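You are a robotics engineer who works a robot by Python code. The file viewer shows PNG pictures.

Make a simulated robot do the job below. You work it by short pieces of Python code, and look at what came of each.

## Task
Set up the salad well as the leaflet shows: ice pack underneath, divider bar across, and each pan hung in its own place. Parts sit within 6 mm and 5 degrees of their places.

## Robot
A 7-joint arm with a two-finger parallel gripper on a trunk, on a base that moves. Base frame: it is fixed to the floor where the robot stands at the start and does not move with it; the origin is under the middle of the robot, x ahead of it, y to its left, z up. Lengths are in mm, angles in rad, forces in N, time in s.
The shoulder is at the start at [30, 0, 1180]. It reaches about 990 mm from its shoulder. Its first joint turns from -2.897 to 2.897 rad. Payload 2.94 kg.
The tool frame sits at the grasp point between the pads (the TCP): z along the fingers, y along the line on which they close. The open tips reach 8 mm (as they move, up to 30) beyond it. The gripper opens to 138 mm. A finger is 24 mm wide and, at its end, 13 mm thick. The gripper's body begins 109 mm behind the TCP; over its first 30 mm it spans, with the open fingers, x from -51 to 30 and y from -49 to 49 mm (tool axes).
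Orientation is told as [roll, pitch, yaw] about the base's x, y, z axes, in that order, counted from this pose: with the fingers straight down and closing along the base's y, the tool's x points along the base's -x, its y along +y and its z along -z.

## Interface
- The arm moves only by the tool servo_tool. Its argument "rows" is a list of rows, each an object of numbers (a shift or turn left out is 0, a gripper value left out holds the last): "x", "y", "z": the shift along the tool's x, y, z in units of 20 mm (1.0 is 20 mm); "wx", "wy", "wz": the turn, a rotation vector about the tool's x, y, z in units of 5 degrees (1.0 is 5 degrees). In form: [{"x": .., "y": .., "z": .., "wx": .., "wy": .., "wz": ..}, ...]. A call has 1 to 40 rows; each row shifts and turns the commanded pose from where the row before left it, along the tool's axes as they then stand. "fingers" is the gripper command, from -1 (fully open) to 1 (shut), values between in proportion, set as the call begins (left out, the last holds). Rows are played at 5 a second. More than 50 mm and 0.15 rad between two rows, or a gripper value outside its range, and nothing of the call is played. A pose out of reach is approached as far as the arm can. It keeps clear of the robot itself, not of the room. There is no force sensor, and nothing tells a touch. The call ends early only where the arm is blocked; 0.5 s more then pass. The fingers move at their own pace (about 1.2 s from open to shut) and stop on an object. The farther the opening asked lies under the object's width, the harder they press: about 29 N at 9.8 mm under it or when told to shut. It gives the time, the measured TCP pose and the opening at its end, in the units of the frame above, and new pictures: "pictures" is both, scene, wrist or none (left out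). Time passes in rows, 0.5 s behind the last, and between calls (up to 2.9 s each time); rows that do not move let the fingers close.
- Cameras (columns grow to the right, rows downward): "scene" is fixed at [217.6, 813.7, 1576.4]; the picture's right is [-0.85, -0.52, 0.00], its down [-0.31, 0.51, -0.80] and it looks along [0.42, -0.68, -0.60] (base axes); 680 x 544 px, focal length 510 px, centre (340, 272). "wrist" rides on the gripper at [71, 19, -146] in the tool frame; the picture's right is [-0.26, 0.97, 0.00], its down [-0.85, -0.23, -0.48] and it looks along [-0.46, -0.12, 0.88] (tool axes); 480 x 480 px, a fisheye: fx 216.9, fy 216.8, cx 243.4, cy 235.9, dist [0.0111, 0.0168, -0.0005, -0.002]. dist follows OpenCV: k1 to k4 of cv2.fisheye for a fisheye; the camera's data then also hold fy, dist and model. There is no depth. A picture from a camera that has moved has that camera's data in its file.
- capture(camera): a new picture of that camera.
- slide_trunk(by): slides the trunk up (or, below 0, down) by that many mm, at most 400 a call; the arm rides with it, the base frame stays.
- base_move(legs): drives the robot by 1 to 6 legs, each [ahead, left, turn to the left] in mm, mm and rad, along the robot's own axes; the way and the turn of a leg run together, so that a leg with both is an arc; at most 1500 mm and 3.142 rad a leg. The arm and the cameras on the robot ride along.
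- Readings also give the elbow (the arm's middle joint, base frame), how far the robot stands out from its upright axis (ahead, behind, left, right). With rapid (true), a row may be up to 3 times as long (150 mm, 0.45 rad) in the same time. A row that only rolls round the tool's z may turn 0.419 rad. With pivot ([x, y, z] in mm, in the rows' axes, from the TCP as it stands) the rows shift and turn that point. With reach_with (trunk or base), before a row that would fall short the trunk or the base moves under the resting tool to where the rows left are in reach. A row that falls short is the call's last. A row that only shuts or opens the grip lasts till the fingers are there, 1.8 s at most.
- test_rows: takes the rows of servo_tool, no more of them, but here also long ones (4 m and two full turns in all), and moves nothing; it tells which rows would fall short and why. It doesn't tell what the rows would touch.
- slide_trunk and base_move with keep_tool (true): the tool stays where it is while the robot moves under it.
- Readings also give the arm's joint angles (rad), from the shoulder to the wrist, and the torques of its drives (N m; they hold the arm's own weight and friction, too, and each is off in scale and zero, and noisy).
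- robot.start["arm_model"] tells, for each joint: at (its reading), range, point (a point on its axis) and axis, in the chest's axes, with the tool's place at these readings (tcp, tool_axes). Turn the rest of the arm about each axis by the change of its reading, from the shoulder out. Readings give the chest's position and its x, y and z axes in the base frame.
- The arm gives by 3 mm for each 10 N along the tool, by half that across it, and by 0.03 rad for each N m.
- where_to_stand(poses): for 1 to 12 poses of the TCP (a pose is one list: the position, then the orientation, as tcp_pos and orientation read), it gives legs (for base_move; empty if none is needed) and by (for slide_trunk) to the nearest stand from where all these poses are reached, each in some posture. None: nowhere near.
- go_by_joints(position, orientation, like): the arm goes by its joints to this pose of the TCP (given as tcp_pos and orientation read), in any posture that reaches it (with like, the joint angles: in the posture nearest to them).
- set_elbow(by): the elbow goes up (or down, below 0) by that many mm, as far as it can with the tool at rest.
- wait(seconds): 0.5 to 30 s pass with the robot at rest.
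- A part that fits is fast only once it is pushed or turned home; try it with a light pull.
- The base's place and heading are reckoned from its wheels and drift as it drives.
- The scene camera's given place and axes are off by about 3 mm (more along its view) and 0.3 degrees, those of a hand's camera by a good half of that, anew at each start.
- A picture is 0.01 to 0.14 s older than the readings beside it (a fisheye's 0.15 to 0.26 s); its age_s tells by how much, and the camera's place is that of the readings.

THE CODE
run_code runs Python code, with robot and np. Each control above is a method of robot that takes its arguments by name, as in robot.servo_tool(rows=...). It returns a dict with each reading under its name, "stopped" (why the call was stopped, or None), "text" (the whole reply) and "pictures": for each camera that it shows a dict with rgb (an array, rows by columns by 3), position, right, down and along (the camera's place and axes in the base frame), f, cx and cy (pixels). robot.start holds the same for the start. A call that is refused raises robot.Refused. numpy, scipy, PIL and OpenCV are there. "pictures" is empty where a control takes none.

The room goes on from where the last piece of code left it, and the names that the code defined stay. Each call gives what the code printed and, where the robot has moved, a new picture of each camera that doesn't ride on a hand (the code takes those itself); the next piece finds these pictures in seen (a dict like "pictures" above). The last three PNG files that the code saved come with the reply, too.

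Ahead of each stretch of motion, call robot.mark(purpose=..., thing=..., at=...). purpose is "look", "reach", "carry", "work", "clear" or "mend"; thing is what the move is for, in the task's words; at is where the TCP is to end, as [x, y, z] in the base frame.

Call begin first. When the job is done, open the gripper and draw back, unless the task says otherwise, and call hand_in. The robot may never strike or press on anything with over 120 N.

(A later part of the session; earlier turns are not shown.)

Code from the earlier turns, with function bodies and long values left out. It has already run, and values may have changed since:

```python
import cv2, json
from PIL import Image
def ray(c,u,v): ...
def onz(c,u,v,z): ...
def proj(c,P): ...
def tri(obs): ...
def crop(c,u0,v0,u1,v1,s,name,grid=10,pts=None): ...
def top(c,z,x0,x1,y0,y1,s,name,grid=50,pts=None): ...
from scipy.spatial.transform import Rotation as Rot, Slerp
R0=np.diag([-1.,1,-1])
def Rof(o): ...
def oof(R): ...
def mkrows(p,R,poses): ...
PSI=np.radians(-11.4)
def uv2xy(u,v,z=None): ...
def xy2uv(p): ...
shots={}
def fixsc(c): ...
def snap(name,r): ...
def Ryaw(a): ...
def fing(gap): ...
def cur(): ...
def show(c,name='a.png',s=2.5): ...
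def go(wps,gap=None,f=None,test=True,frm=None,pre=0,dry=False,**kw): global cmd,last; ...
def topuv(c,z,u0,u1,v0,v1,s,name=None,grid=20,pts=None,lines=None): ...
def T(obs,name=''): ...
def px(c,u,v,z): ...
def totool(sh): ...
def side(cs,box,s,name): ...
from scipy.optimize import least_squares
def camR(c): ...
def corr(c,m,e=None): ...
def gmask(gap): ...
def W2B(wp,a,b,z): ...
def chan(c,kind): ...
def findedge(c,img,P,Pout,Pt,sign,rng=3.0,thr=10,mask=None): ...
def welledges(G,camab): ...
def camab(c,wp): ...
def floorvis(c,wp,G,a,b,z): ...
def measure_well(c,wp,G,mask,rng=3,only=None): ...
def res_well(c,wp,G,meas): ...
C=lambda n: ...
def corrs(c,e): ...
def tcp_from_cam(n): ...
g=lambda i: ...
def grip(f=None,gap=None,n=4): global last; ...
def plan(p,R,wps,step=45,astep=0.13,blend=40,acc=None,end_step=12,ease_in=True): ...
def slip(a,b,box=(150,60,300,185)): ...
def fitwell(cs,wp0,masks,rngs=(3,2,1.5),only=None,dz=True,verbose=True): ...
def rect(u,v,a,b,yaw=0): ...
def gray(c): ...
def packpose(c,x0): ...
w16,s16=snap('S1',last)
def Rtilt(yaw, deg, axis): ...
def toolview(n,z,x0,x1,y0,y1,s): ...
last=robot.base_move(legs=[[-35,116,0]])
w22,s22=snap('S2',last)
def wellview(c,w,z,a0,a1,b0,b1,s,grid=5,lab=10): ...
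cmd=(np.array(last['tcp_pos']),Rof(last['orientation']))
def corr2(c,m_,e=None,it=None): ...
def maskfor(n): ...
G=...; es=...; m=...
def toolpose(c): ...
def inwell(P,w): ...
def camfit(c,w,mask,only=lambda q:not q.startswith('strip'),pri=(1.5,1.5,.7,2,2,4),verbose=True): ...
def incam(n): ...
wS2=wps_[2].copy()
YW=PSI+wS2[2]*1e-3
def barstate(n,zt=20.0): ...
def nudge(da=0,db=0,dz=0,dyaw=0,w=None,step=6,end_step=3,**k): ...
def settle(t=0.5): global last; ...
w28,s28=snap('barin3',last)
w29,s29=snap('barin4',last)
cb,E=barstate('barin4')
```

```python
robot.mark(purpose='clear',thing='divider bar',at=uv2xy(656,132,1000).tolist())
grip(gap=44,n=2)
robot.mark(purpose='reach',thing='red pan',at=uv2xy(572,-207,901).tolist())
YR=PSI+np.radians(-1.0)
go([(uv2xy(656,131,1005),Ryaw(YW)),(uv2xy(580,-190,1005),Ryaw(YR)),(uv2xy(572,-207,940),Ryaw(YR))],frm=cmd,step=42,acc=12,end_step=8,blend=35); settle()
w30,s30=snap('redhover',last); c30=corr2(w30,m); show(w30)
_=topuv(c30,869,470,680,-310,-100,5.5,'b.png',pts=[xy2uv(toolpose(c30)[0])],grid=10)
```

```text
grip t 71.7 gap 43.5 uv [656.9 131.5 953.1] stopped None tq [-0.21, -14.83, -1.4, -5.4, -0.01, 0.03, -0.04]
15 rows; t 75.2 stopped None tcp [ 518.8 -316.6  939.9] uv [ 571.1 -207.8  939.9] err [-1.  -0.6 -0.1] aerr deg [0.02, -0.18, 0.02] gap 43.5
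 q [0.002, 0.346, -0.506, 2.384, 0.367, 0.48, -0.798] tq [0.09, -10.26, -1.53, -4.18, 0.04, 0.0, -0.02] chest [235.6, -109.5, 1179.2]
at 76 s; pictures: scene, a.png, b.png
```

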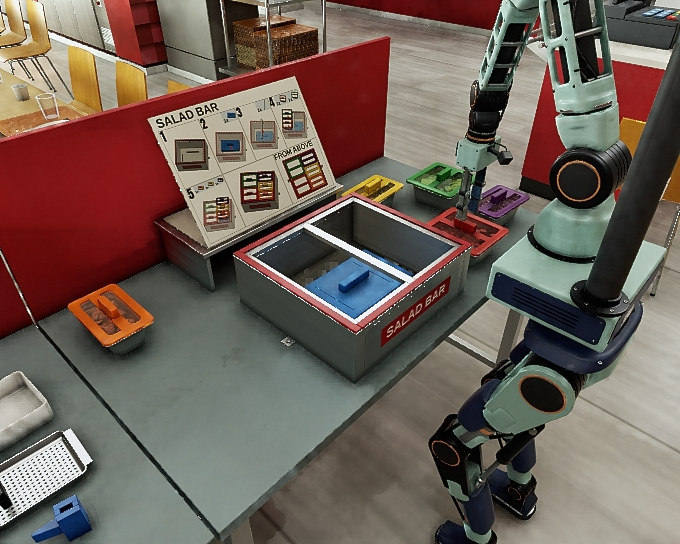

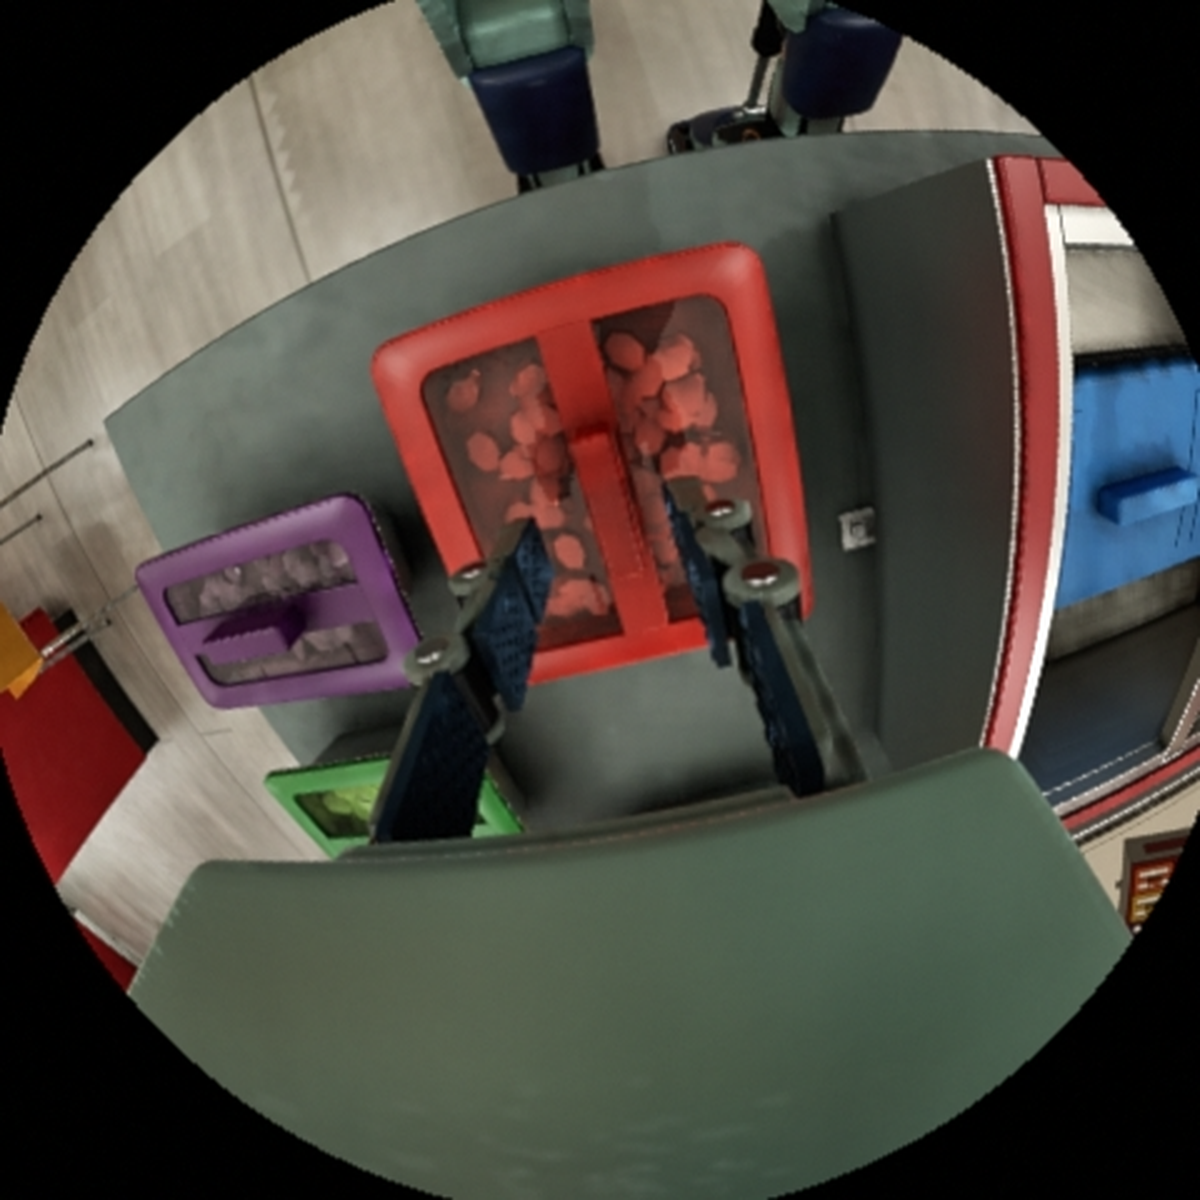

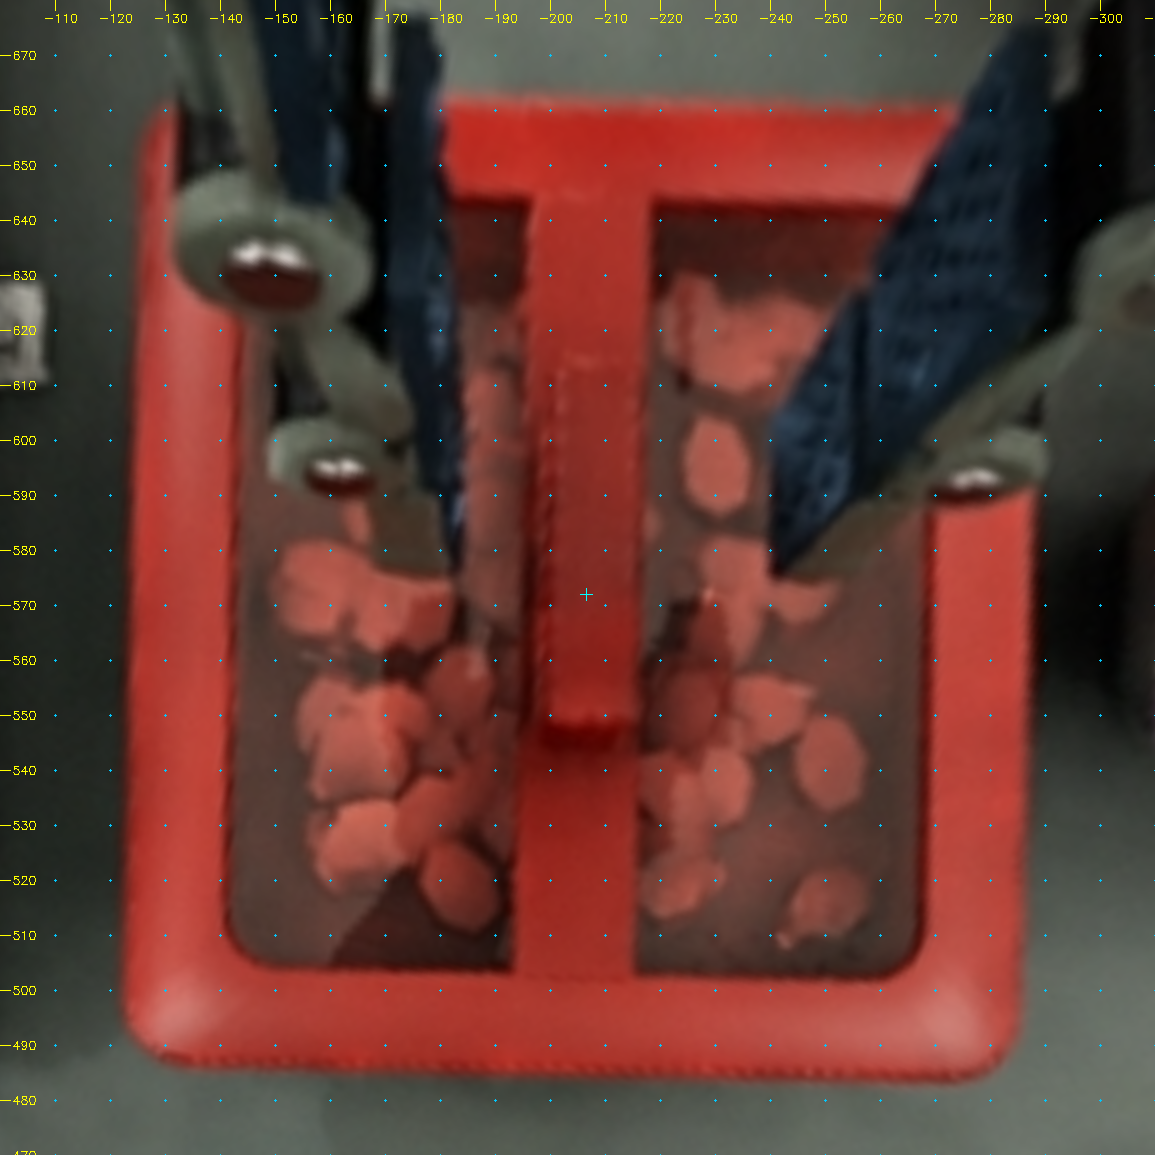

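```python
def colchan(c,col):
    im=c['rgb'].astype(float); r,g,b=im[...,0],im[...,1],im[...,2]
    return {'red':r-0.5*(g+b),'green':g-0.5*(r+b),'purple':0.5*(r+b)-g,'yellow':0.5*(r+g)-b,'orange':r-b}[col]
PW={'red':162,'green':162,'purple':108,'yellow':108,'orange':108}
def panedges(col):
    Wd=PW[col]/2; E=[]
    for sg in(-1,1):
        t=np.linspace(-(Wd-14),Wd-14,21); E.append((f'end{sg:+d}',sg*88+0*t,t,(sg,0),-1))
        t=np.linspace(-74,74,25); E.append((f'side{sg:+d}',t,sg*Wd+0*t,(0,sg),-1))
        t=np.linspace(-(Wd-26),Wd-26,21); t=t[abs(t)>14]; E.append((f'wend{sg:+d}',sg*WIN[0]+0*t,t,(sg,0),1))
        t=np.linspace(-60,60,21); E.append((f'wside{sg:+d}',t,sg*(Wd-WIN[1])+0*t,(0,sg),1))
    return E
WIN=[69.5,18.5]
def PanP(x,l,s_):
    R=Rot.from_euler('z',PSI+np.radians(x[3])).as_matrix()@Rot.from_rotvec(np.radians([x[4],x[5],0])).as_matrix()
    return uv2xy(x[0],x[1],x[2])+np.stack([l,s_,0*l],1)@R.T
def fitpan(cs,masks,col,x0,use=('end','side'),pri=(30,30,5,10,.05,.05),rngs=(6,3,1.7),verbose=True,skip=()):
    x=np.array(list(x0)+[0,0],float)[:6]; xi=x.copy(); E=[e for e in panedges(col) if e[0][:-2] in use and e[0] not in skip]
    for rng in rngs:
        M=[]
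        for c,k in zip(cs,masks):
            img=colchan(c,col)
            for nm,l,s_,o,sg in E:
                ok,q,n=findedge(c,img,PanP(x,l,s_),PanP(x,l+o[0],s_+o[1]),PanP(x,l+abs(o[1]),s_+abs(o[0])),sg,rng=rng,thr=5,mask=k)
                if ok.sum()>1: M.append((c,nm,l[ok],s_[ok],q[ok],n[ok]))
        rs=lambda y:[np.sum((proj(c,PanP(y,l,s_))-q)*n,1) for c,nm,l,s_,q,n in M]
        x=least_squares(lambda y:np.concatenate(rs(y)+[(y-xi)/pri]),x,loss='soft_l1',f_scale=.5).x
    if verbose: print(col,'u,v,z,yaw,tilts',x.round(2).tolist(),[(q[1],len(r),round(float(np.median(r)),1),round(float(np.std(r)),1)) for q,r in zip(M,rs(x))])
    return x
xr=fitpan([c30],[gmask(44)],'red',[573,-206,870,-1.2])
_=fitpan([c30],[gmask(44)],'red',[573,-206,870,-1.2],use=('wend','wside'))
_=fitpan([corr2(w22,m,es['S2'])],[maskfor('S2')],'red',[573,-206,870,-1.2])
_=fitpan([corr2(w22,m,es['S2'])],[maskfor('S2')],'red',[573,-206,870,-1.2],use=('wend','wside'))
_=fitpan([corr2(w16,m,es['S1'])],[maskfor('S1')],'red',[573,-206,870,-1.2])
print(xy2uv(toolpose(c30)[0]))
crop(w16,265,10,415,150,8,'a.png')
```

```text
red u,v,z,yaw,tilts [572.59, -205.38, 870.79, -1.21, -0.0, 0.0] [('end-1', 21, 0.0, 0.1), ('side-1', 14, -0.1, 0.1), ('end+1', 14, 0.1, 0.1), ('side+1', 18, -0.1, 0.1)]
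red u,v,z,yaw,tilts [572.51, -205.55, 871.3, -1.29, 0.0, 0.0] [('wend-1', 16, 0.0, 0.2), ('wside-1', 11, -0.1, 0.1), ('wend+1', 9, 0.1, 0.2), ('wside+1', 12, -0.1, 0.2)]
red u,v,z,yaw,tilts [572.93, -204.22, 870.4, -1.35, -0.01, -0.0] [('end-1', 21, 0.2, 0.1), ('side-1', 25, -0.2, 0.1), ('end+1', 21, 0.1, 0.1), ('side+1', 25, -0.1, 0.2)]
red u,v,z,yaw,tilts [572.52, -204.74, 869.98, -1.21, -0.0, -0.0] [('wend-1', 16, -0.0, 0.2), ('wside-1', 21, -0.0, 0.1), ('wend+1', 16, 0.0, 0.1), ('wside+1', 21, 0.0, 0.1)]
red u,v,z,yaw,tilts [572.81, -204.67, 871.67, -1.39, -0.0, -0.0] [('end-1', 18, 0.1, 0.2), ('side-1', 19, 0.0, 0.2), ('end+1', 21, 0.0, 0.1), ('side+1', 25, -0.0, 0.2)]
[ 571.9 -206.7  940.7]
at 76 s; pictures: a.png
```

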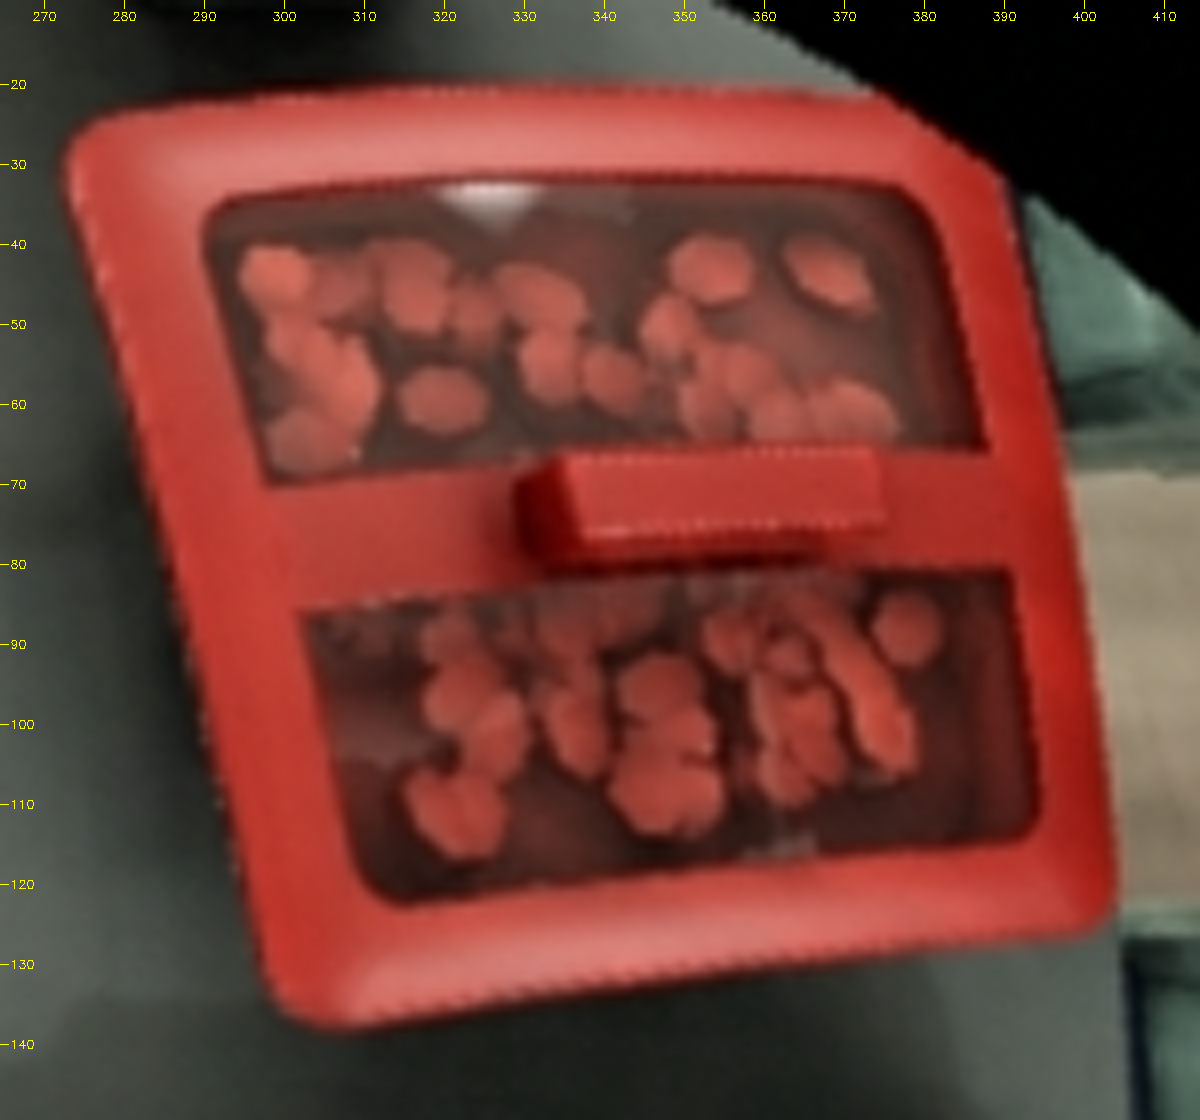

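```python
def pick(col,xp,c,thing,tilt=None):
    pc=xy2uv(toolpose(c)[0]); t=xy2uv(cmd[0])+np.array([xp[0],xp[1],xp[2]+31.8])-pc
    Rn=Ryaw(PSI+np.radians(xp[3]))
    robot.mark(purpose='reach',thing=thing,at=uv2xy(*t).tolist())
    go([(uv2xy(*t),Rn)],frm=cmd,step=18,acc=10,end_step=4)
    grip(1.0,n=4)
    wv,_=snap(col+'grip',last); cg=corr2(wv,m)
    x=fitpan([cg],[gmask(14)],col,xp[:4]); print('tcp',xy2uv(toolpose(cg)[0]))
    return t,Rn,x
def inhand(n,col,x0=None,verbose=False):
    """pan pose in the tool frame from shot n"""
    c=corr2(shots[n]['w'],m); p,R=toolpose(c); q=xy2uv(p+R@np.array([0,0,32])); yaw=np.degrees(oof(R)[2]-PSI)
    x=fitpan([c],[gmask(14)],col,[*q,yaw],use=('end','side','wend','wside'),pri=(30,30,5,10,3,3),verbose=verbose)
    Rp=Rot.from_euler('z',PSI+np.radians(x[3])).as_matrix()@Rot.from_rotvec(np.radians([x[4],x[5],0])).as_matrix()
    pl=R.T@(uv2xy(*x[:3])-p); rl=np.degrees(Rot.from_matrix(R.T@Rp@R0).as_rotvec())
    print(n,'pan in tool',pl.round(2).tolist(),'rot',rl.round(2).tolist()); return pl,rl
t,Rn,xg=pick('red',xr,c30,'red pan'); inhand('redgrip','red')
robot.mark(purpose='carry',thing='red pan',at=uv2xy(574,222,972).tolist())
go([(uv2xy(t[0],t[1],1062),Rn)],frm=cmd,step=22,acc=4,end_step=8)
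w31,_=snap('redlift',last); inhand('redlift','red'); show(w31)
```

```text
5 rows; t 76.9 stopped None tcp [ 520.4 -314.3  900.8] uv [ 572.3 -205.2  900.8] err [-0.4  0.6 -1.1] aerr deg [0.03, -0.12, 0.24] gap 43.5
 q [0.103, 0.454, -0.389, 2.389, 0.482, 0.367, -0.895] tq [-0.09, -12.11, -1.72, -3.57, 0.01, 0.02, -0.07] chest [235.8, -109.5, 1179.2]
grip t 78.5 gap 16.0 uv [ 572.2 -205.6  901. ] stopped None tq [-0.44, -11.72, -2.24, -3.92, -0.11, 0.35, 0.11]
red u,v,z,yaw,tilts [571.35, -204.78, 869.96, -1.32, 0.0, -0.0] [('end-1', 21, 0.0, 0.0), ('side-1', 18, 0.1, 0.2), ('side+1', 25, 0.0, 0.1)]
tcp [ 571.7 -205.   901. ]
redgrip pan in tool [0.45, -0.09, 30.64] rot [-0.22, 0.01, -0.1]
12 rows; t 81.5 stopped None tcp [ 521.3 -313.6 1062.2] uv [ 573.  -204.4 1062.2] err [0.5 1.3 0.2] aerr deg [-0.09, -0.16, -0.28] gap 16.0
 q [-0.155, 0.016, -0.618, 2.279, 0.012, 0.848, -0.449] tq [0.19, -8.84, -0.36, -9.25, 0.06, 0.02, -0.07] chest [236.1, -109.8, 1179.1]
redlift pan in tool [0.45, -0.03, 30.66] rot [-0.28, -0.02, -0.12]
at 81 s; pictures: scene, a.png
```

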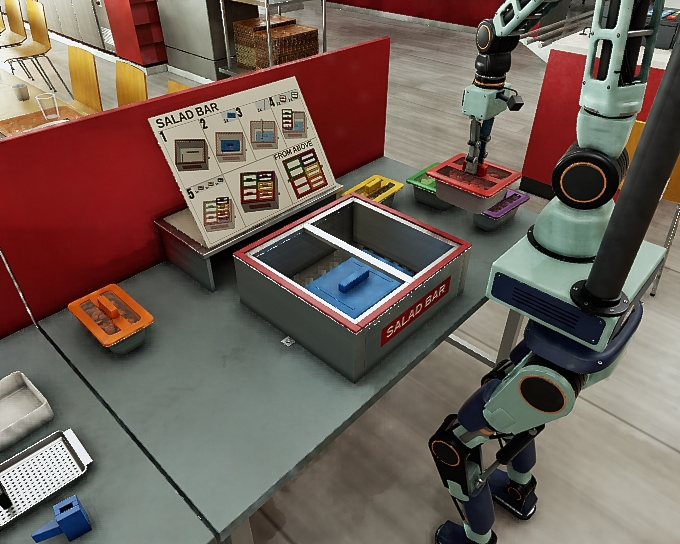

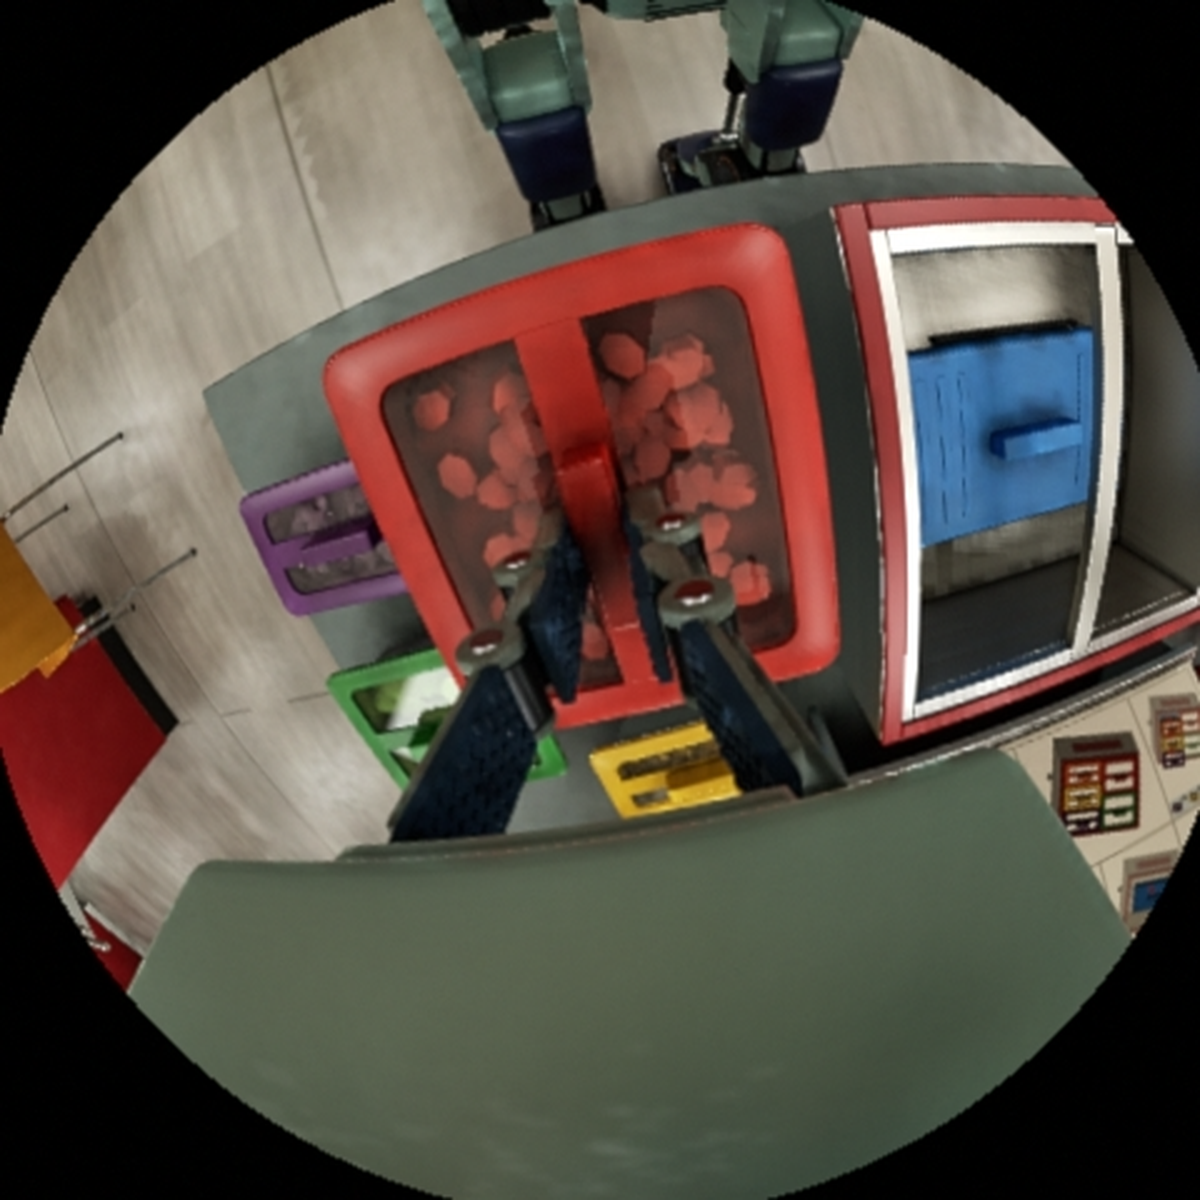

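```python
def panmask(n,col):
    c=corr2(shots[n]['w'],m); p,R=toolpose(c); Wd=PW[col]/2+4
    t=np.linspace(-1,1,15); o=np.r_[np.c_[92*t,Wd+0*t],np.c_[92+0*t,-Wd*t],np.c_[-92*t,-Wd+0*t],np.c_[-92+0*t,Wd*t]]
    k=gmask(14); cv2.fillPoly(k,[np.int32(proj(c,p+np.c_[o,0*o[:,0]+31]@R.T))],0); return k
def tcp_for(a,b,z,pl,rl,w,yaw0=np.pi/2):
    Rn=Ryaw(PSI+w[2]*1e-3+yaw0+np.radians(rl[2])); P=W2B(w,np.array(a,float),np.array(b,float),np.array(z,float))
    return P-Rn@np.array([pl[0],pl[1],0]),Rn
def panstate(n,col,w,extra=None,name='a.png'):
    k=panmask(n,col)
    if extra is not None: k=k&extra
    c=camfit(shots[n]['w'],w,k,only=lambda q:not q.startswith('strip')); p,R=toolpose(c)
    x=fitpan([c],[gmask(14)],col,[*xy2uv(p+R@np.array([0,0,31])),np.degrees(oof(R)[2]-PSI)],use=('end','side','wend','wside'),pri=(30,30,3,10,2,2))
    ab=inwell(uv2xy(*x[:3]),w); dy=x[3]-90-np.degrees(w[2]*1e-3)
    print('pan in well',ab.round(2).tolist(),'yaw %.2f'%dy,'tcp',inwell(p,w))
    Image.fromarray(wellview(c,w,x[2],ab[0]-115,ab[0]+115,ab[1]-125,ab[1]+125,4.5,grid=10,lab=20)).save(name)
    return ab,dy,c
pl,rl=inhand('redlift','red')
P,Rn=tcp_for(-82,89,985,pl,rl,wS2)
go([(np.r_[P[:2],1058],Rn),(P,Rn)],frm=cmd,step=27,astep=0.12,acc=6,end_step=5,blend=22); settle()
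w32,s32=snap('redover',last); ab,dy,c32=panstate('redover','red',wS2); show(w32,'b.png')
```

```text
redlift pan in tool [0.45, -0.03, 30.66] rot [-0.28, -0.02, -0.12]
23 rows; t 86.6 stopped None tcp [608.9 104.6 985.1] uv [576.2 222.9 985.1] err [ 0.9 -0.8  0.1] aerr deg [0.23, 0.24, -0.1] gap 16.0
 q [-0.794, 0.358, -0.028, 2.087, 0.023, 0.696, -0.81] tq [0.16, -16.68, -0.28, -8.13, 0.07, 0.08, -0.06] chest [236.2, -109.3, 1179.2]
e [0.1 0.4 0.8 0.2 0.1 1.3] [('ledge0-1', 6, -0.4), ('redin0-1', 6, -0.1), ('redout0-1', 18, 0.2), ('ledge0+1', 18, 0.4), ('redin0+1', 17, -0.2), ('redout0+1', 17, -0.2), ('ledge1+1', 9, 0.1), ('redin1+1', 9, -0.4), ('redout1+1', 7, 0.3)]
red u,v,z,yaw,tilts [575.74, 223.71, 954.54, 89.38, -0.53, -0.04] [('end-1', 21, 0.3, 0.2), ('side-1', 18, 0.0, 0.2), ('wend-1', 16, -0.4, 0.2), ('wside-1', 13, -0.2, 0.5), ('side+1', 25, 0.1, 0.1), ('wside+1', 21, -0.1, 0.2)]
pan in well [-81.4, 89.63, 954.54] yaw -0.05 tcp [-80.9  90.1 986.1]
at 87 s; pictures: scene, a.png, b.png
```

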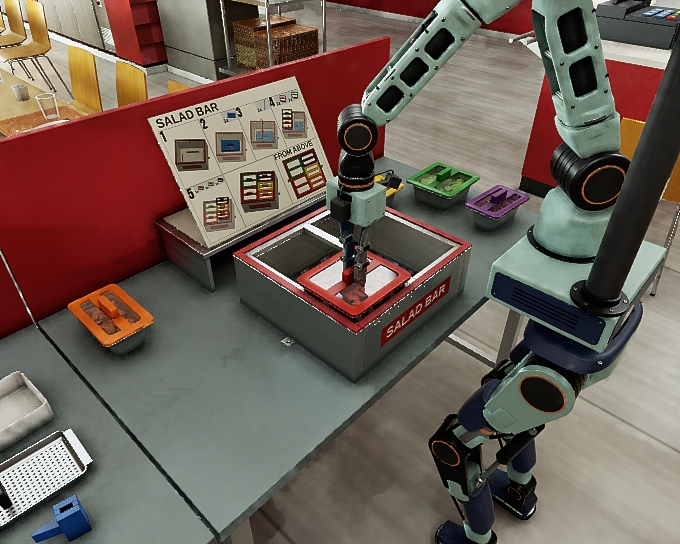

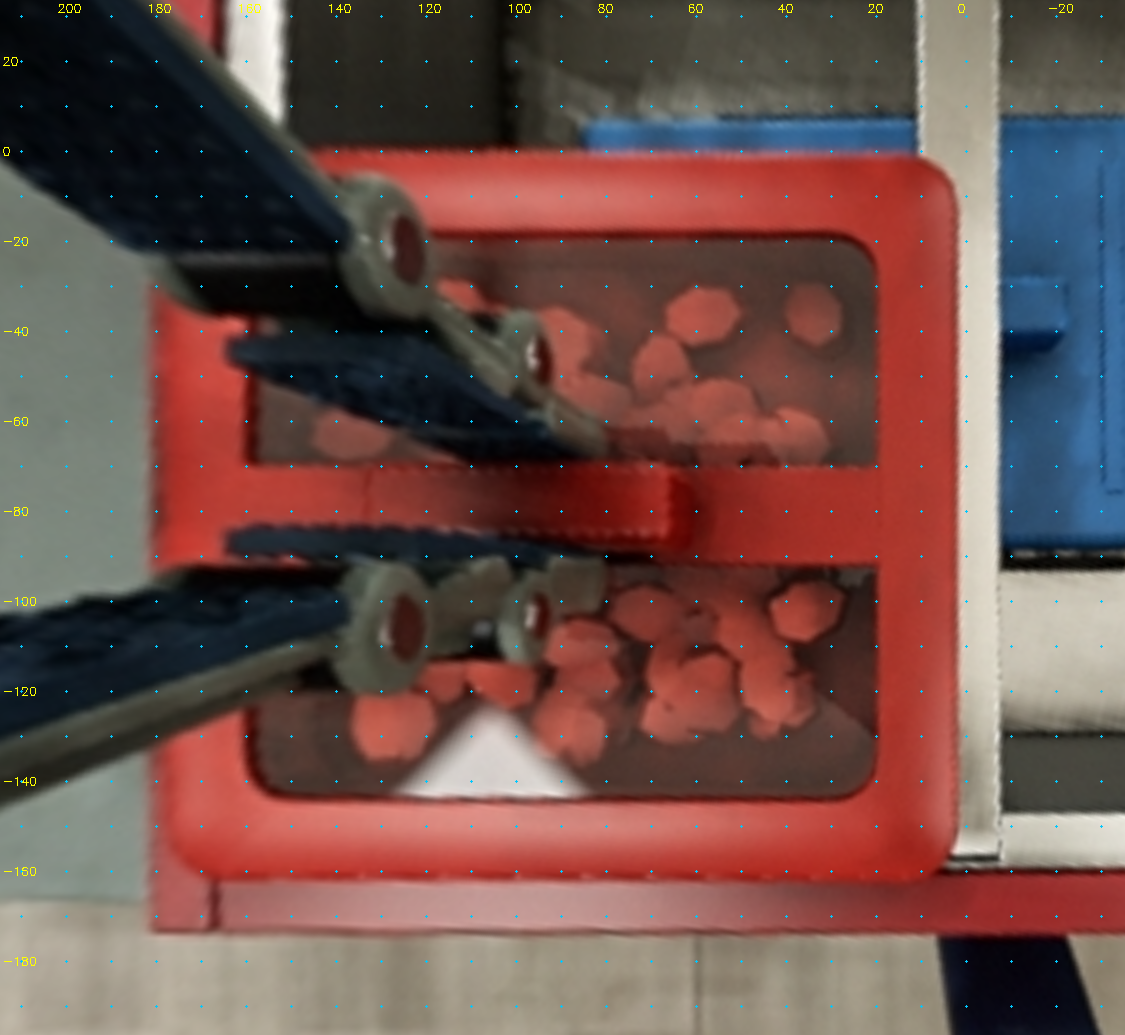

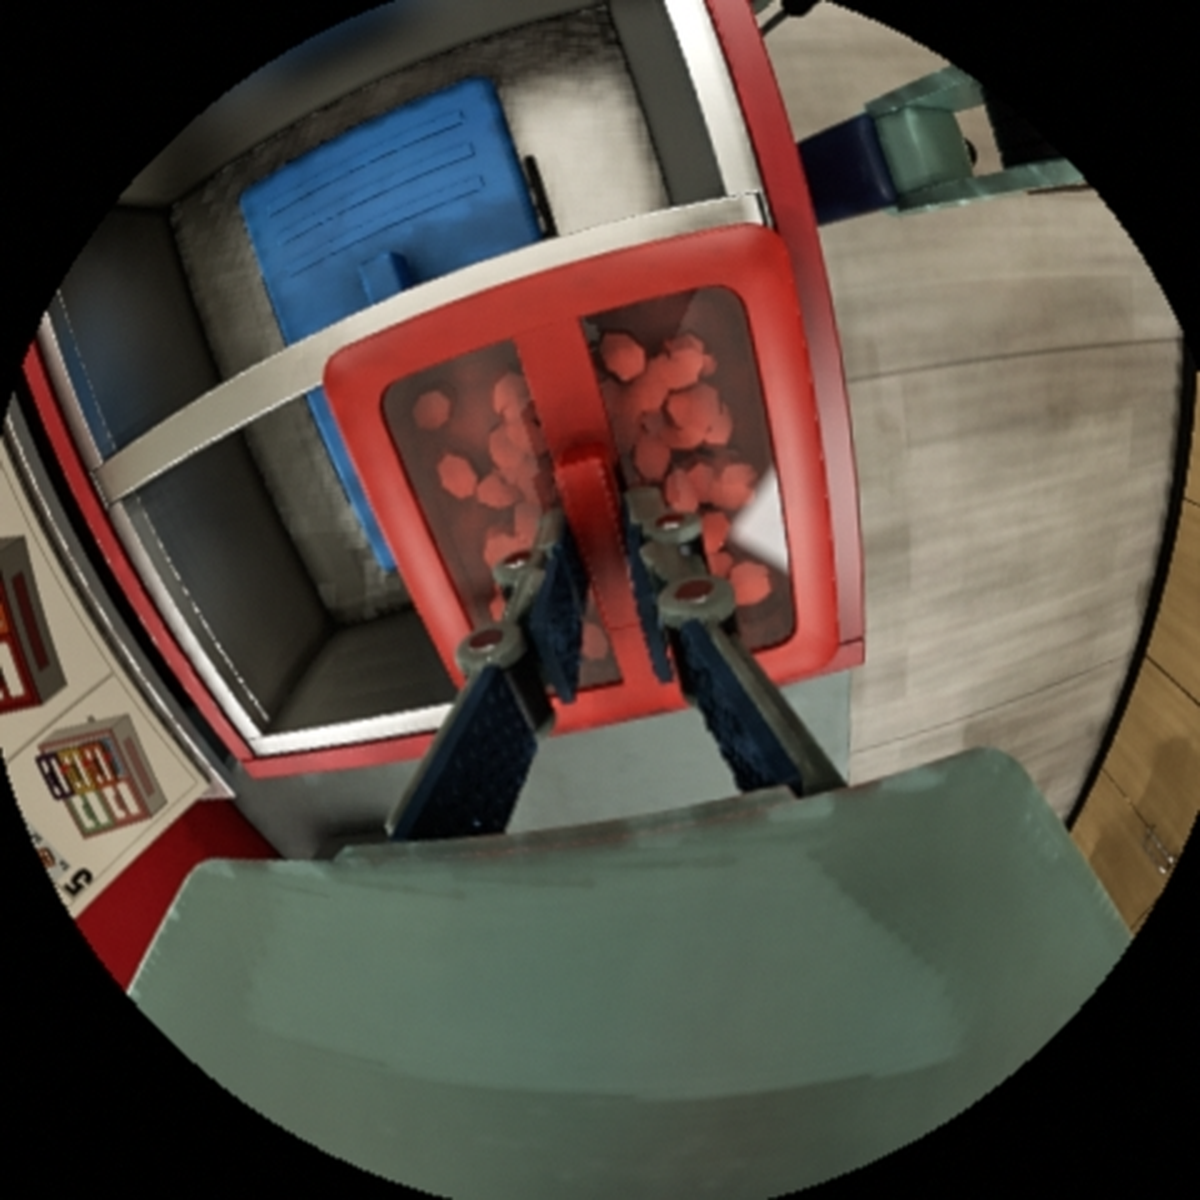

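```python
nudge(-82.2-ab[0],88.7-ab[1],939.5-ab[2],-dy,step=4,end_step=2.5); settle()
w33,s33=snap('redset',last); ab,dy,c33=panstate('redset','red',wS2); print(last['joint torques']); inhand('redset','red')
crop(s33,280,240,430,345,8,'b.png')
```

```text
5 rows; t 88.2 stopped None tcp [607.5 104.9 975. ] uv [574.8 222.9 975. ] err [0.5 0.2 5. ] aerr deg [0.2, 0.13, -0.15] gap 16.0
 q [-0.791, 0.382, -0.026, 2.1, 0.021, 0.661, -0.81] tq [-0.31, -13.9, -0.35, -5.67, -0.1, 0.36, 0.0] chest [235.8, -107.8, 1180.3]
e [-0.5  0.8  1.2  0.1  0.5  1.7] [('ledge0-1', 6, -0.3), ('redin0-1', 6, -0.0), ('redout0-1', 17, 0.2), ('ledge0+1', 17, 0.4), ('redin0+1', 17, -0.2), ('redout0+1', 16, -0.3), ('ledge1+1', 10, 0.1), ('redin1+1', 9, -0.5), ('redout1+1', 8, 0.3)]
red u,v,z,yaw,tilts [574.79, 222.58, 942.08, 89.38, -0.79, 0.03] [('end-1', 21, 0.3, 0.2), ('side-1', 17, 0.1, 0.2), ('wend-1', 16, -0.4, 0.2), ('wside-1', 13, -0.3, 0.5), ('side+1', 25, 0.1, 0.1), ('wside+1', 21, -0.2, 0.2)]
pan in well [-82.34, 88.5, 942.08] yaw -0.04 tcp [-81.8  89.  973.8]
[-0.24, -13.18, -0.34, -5.07, -0.05, 0.78, -0.02]
redset pan in tool [0.53, 0.49, 31.72] rot [1.04, 0.14, -0.17]
at 89 s; pictures: scene, a.png, b.png
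```

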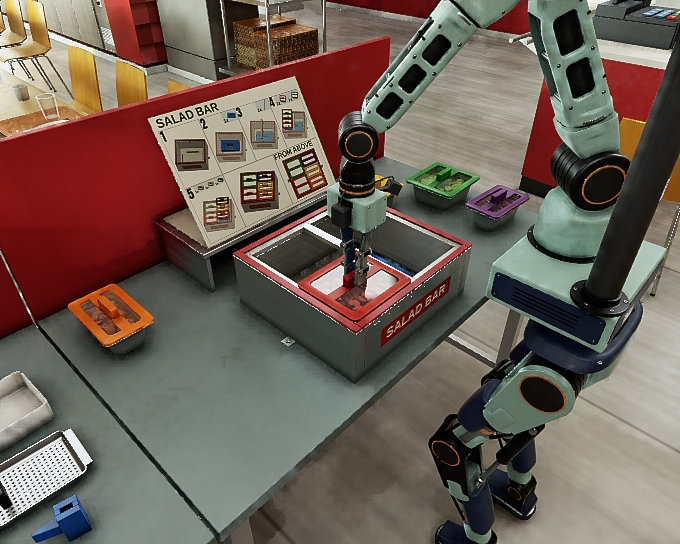

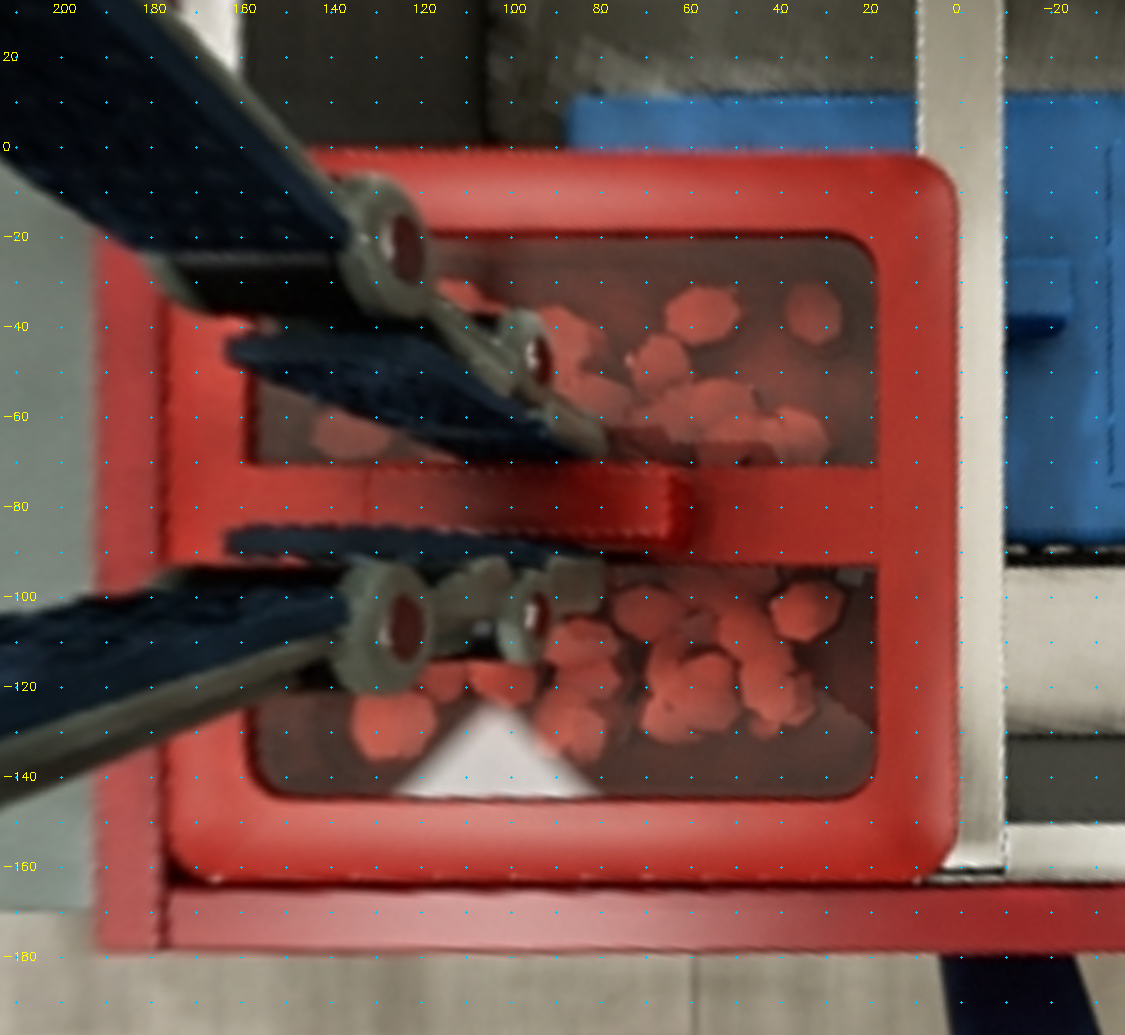

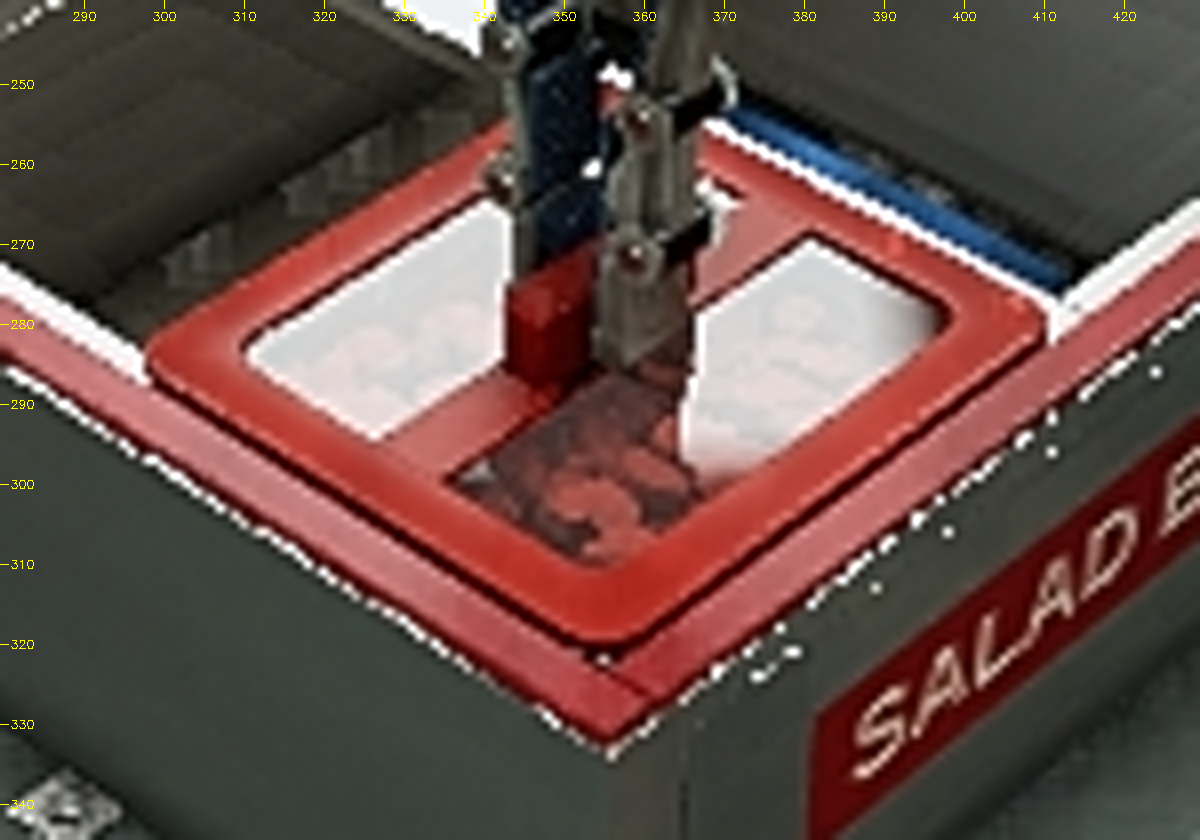

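```python
c22=corr2(w22,m,es['S2'])
xg0=fitpan([c22],[maskfor('S2')],'green',[774,-411,871,90],pri=(30,30,.3,10,.05,.05))
xp0=fitpan([c22],[maskfor('S2')],'purple',[586,-400,871,85.7],pri=(30,30,.3,10,.05,.05))
xy0=fitpan([corr2(w16,m,es['S1'])],[maskfor('S1')],'yellow',[884,-211,871,93.6],pri=(30,30,.3,10,.05,.05))
def leave_and_hover(thing_old,thing,x0,via=None):
    here=xy2uv(cmd[0])
    robot.mark(purpose='clear',thing=thing_old,at=uv2xy(here[0],here[1],1025).tolist())
    grip(gap=44,n=2)
    robot.mark(purpose='reach',thing=thing,at=uv2xy(x0[0],x0[1],903).tolist())
    Rn=Ryaw(PSI+np.radians(x0[3])); d=here[:2]-x0[:2]; d/=np.linalg.norm(d)
    r=go([(uv2xy(here[0],here[1],1030),cmd[1]),(uv2xy(*(x0[:2]+15*d),1010),Rn),(uv2xy(x0[0],x0[1],940),Rn)],frm=cmd,step=45,acc=12,end_step=8,blend=35)
    settle()
leave_and_hover('red pan','green pan',xg0)
w34,s34=snap('greenhover',last); c34=corr2(w34,m); show(w34)
xg=fitpan([c34],[gmask(44)],'green',xg0[:4]); print(xy2uv(toolpose(c34)[0]))
```

```text
green u,v,z,yaw,tilts [773.39, -408.57, 870.98, 90.93, 0.0, 0.01] [('end-1', 21, -0.1, 0.1), ('side-1', 25, 0.1, 0.1), ('end+1', 21, -0.1, 0.3), ('side+1', 25, 0.1, 0.1)]
purple u,v,z,yaw,tilts [585.71, -400.03, 870.86, 85.83, -0.0, 0.0] [('end-1', 21, -0.0, 0.1), ('side-1', 25, 0.3, 0.1), ('end+1', 21, 0.1, 0.3), ('side+1', 25, 0.3, 0.1)]
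yellow u,v,z,yaw,tilts [882.16, -210.48, 871.09, 93.31, -0.01, -0.0] [('end-1', 21, 0.1, 0.1), ('side-1', 25, -0.4, 0.1), ('end+1', 21, 0.1, 0.1), ('side+1', 25, -0.2, 0.2)]
grip t 89.7 gap 43.5 uv [574.2 221.6 971.9] stopped None tq [-0.06, -13.8, -0.37, -5.7, -0.01, 0.09, -0.03]
22 rows; t 94.7 stopped None tcp [ 676.8 -554.   941.9] uv [ 772.9 -409.3  941.9] err [-0.6 -0.6  1.9] aerr deg [-0.01, -0.06, -0.23] gap 43.5
 q [0.449, 0.881, -0.274, 1.319, 0.255, 0.974, -2.358] tq [0.36, -20.86, -2.3, -7.26, -0.01, -0.02, -0.07] chest [235.8, -107.8, 1179.8]
green u,v,z,yaw,tilts [773.82, -413.82, 870.37, 90.9, -0.0, 0.0] [('end-1', 21, 0.0, 0.0), ('side-1', 14, -0.0, 0.1), ('end+1', 14, 0.1, 0.1), ('side+1', 19, -0.0, 0.1)]
[ 773.5 -409.8  942.1]
at 95 s; pictures: scene, a.png
```

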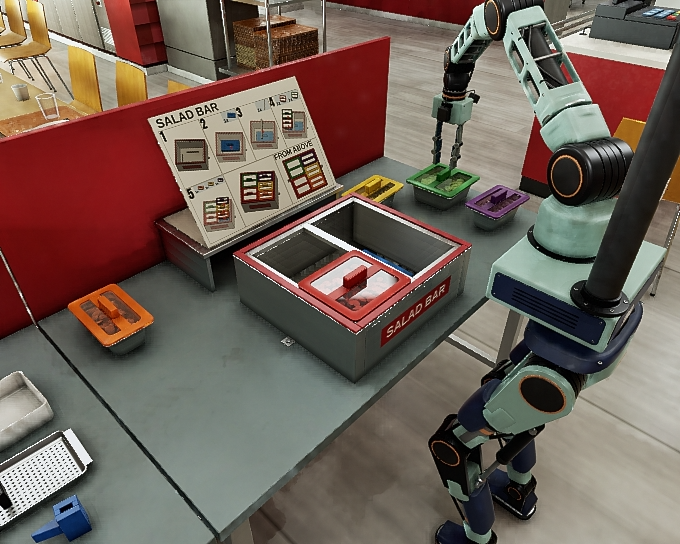

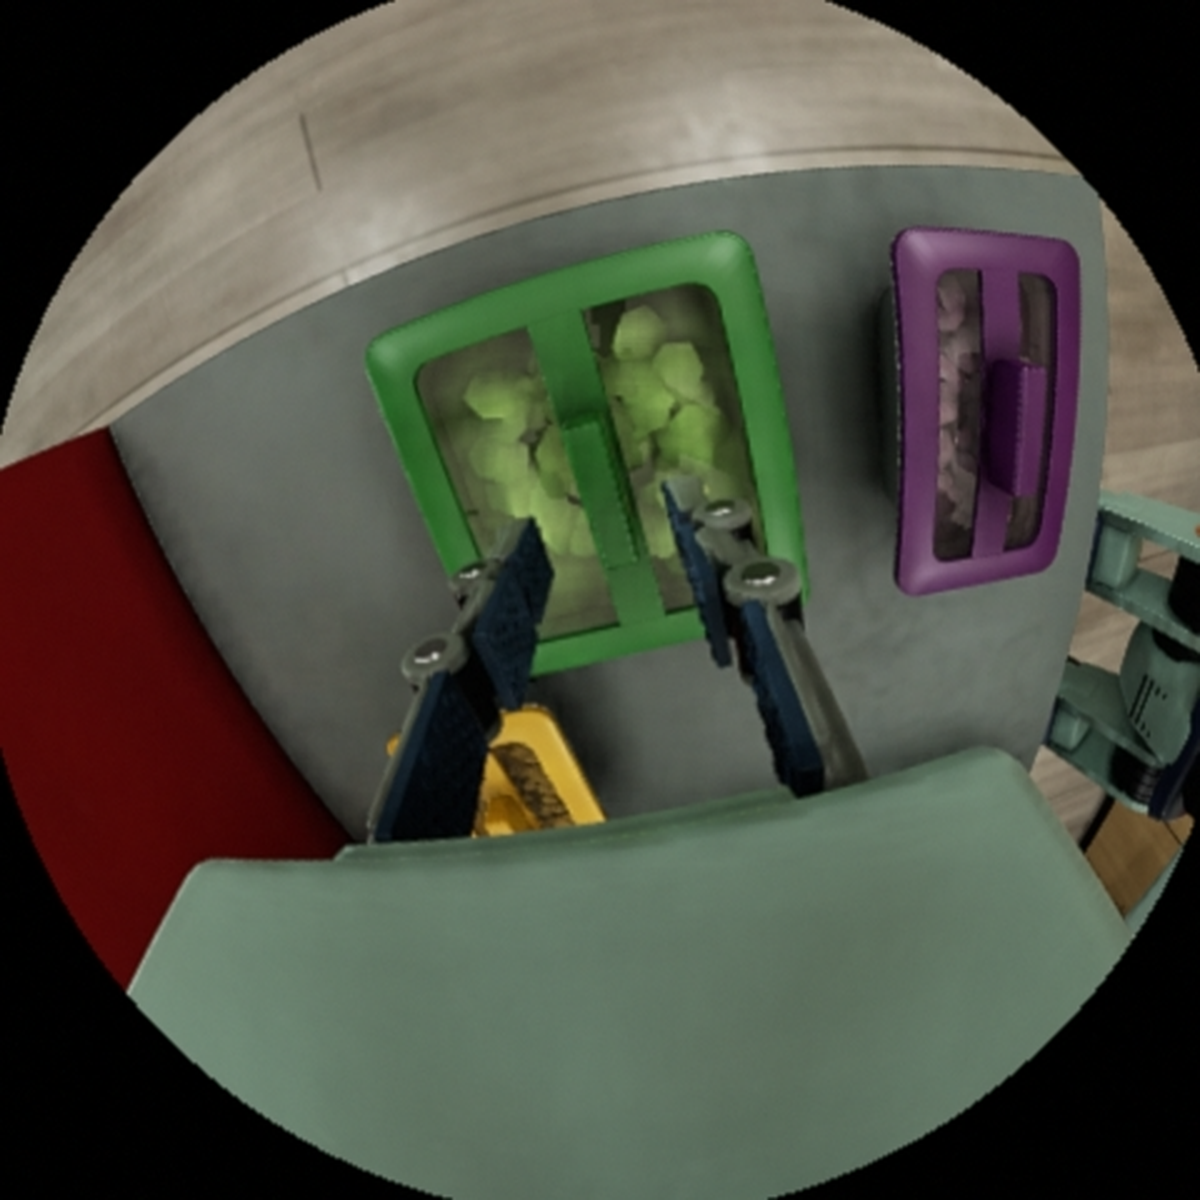

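```python
def inhand(n,col,verbose=False):
    c=corr2(shots[n]['w'],m); p,R=toolpose(c); q=xy2uv(p+R@np.array([0,0,31.3])); yaw=np.degrees(oof(R)[2]-PSI)
    x=fitpan([c],[gmask(14)],col,[*q,yaw],use=('end','side'),pri=(30,30,5,10,.1,.1),verbose=verbose)
    Rp=Rot.from_euler('z',PSI+np.radians(x[3])).as_matrix()
    pl=R.T@(uv2xy(*x[:3])-p); rl=np.degrees(Rot.from_matrix(R.T@Rp@R0).as_rotvec())
    print(n,'pan in tool',pl.round(2).tolist(),'rot',rl.round(2).tolist()); return pl,rl
t,Rn,xg=pick('green',xg,c34,'green pan'); pl,rl=inhand('greengrip','green')
assert 14.5<last['finger_gap']<17.5
P,Rp=tcp_for(82.3,88.8,986,pl,rl,wS2)
robot.mark(purpose='carry',thing='green pan',at=[P[0],P[1],974])
go([(uv2xy(t[0],t[1],1015),Rn),(uv2xy(765,-230,1060),Rp),(np.r_[P[:2],1058],Rp),(P,Rp)],frm=cmd,step=26,astep=0.12,acc=4.5,end_step=5,blend=24); settle()
w35,s35=snap('greenover',last); inhand('greenover','green'); show(w35,'b.png')
```

```text
5 rows; t 96.6 stopped None tcp [ 677.6 -558.1  900.9] uv [ 774.5 -413.2  900.9] err [ 0.7 -0.8  0.9] aerr deg [0.0, 0.0, -0.2] gap 43.5
 q [0.452, 0.958, -0.279, 1.302, 0.288, 0.92, -2.381] tq [0.26, -21.34, -2.13, -6.95, -0.05, 0.15, -0.02] chest [235.1, -108.2, 1179.6]
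grip t 97.9 gap 15.8 uv [ 773.5 -412.9  901.8] stopped None tq [-0.47, -21.22, -3.08, -6.25, -0.28, -0.34, 0.04]
green u,v,z,yaw,tilts [773.9, -411.15, 870.42, 90.81, 0.0, 0.0] [('end-1', 21, 0.0, 0.1), ('side-1', 17, -0.0, 0.1), ('side+1', 25, 0.0, 0.1)]
tcp [ 773.9 -411.5  901. ]
greengrip pan in tool [-0.37, 0.02, 30.59] rot [-0.07, 0.03, -0.13]
37 rows; t 106.4 stopped None tcp [769.1  69.3 986.7] uv [740.2 220.  986.7] err [ 0.6 -1.   0.7] aerr deg [0.28, -0.06, -0.37] gap 15.8
 q [-0.663, 0.637, -0.159, 1.607, 0.126, 0.904, -1.101] tq [-0.01, -21.19, -1.2, -8.32, 0.06, 0.1, -0.04] chest [235.6, -108.2, 1179.5]
greenover pan in tool [-0.7, 0.21, 30.4] rot [-0.0, 0.21, -0.16]
at 107 s; pictures: scene, b.png
```

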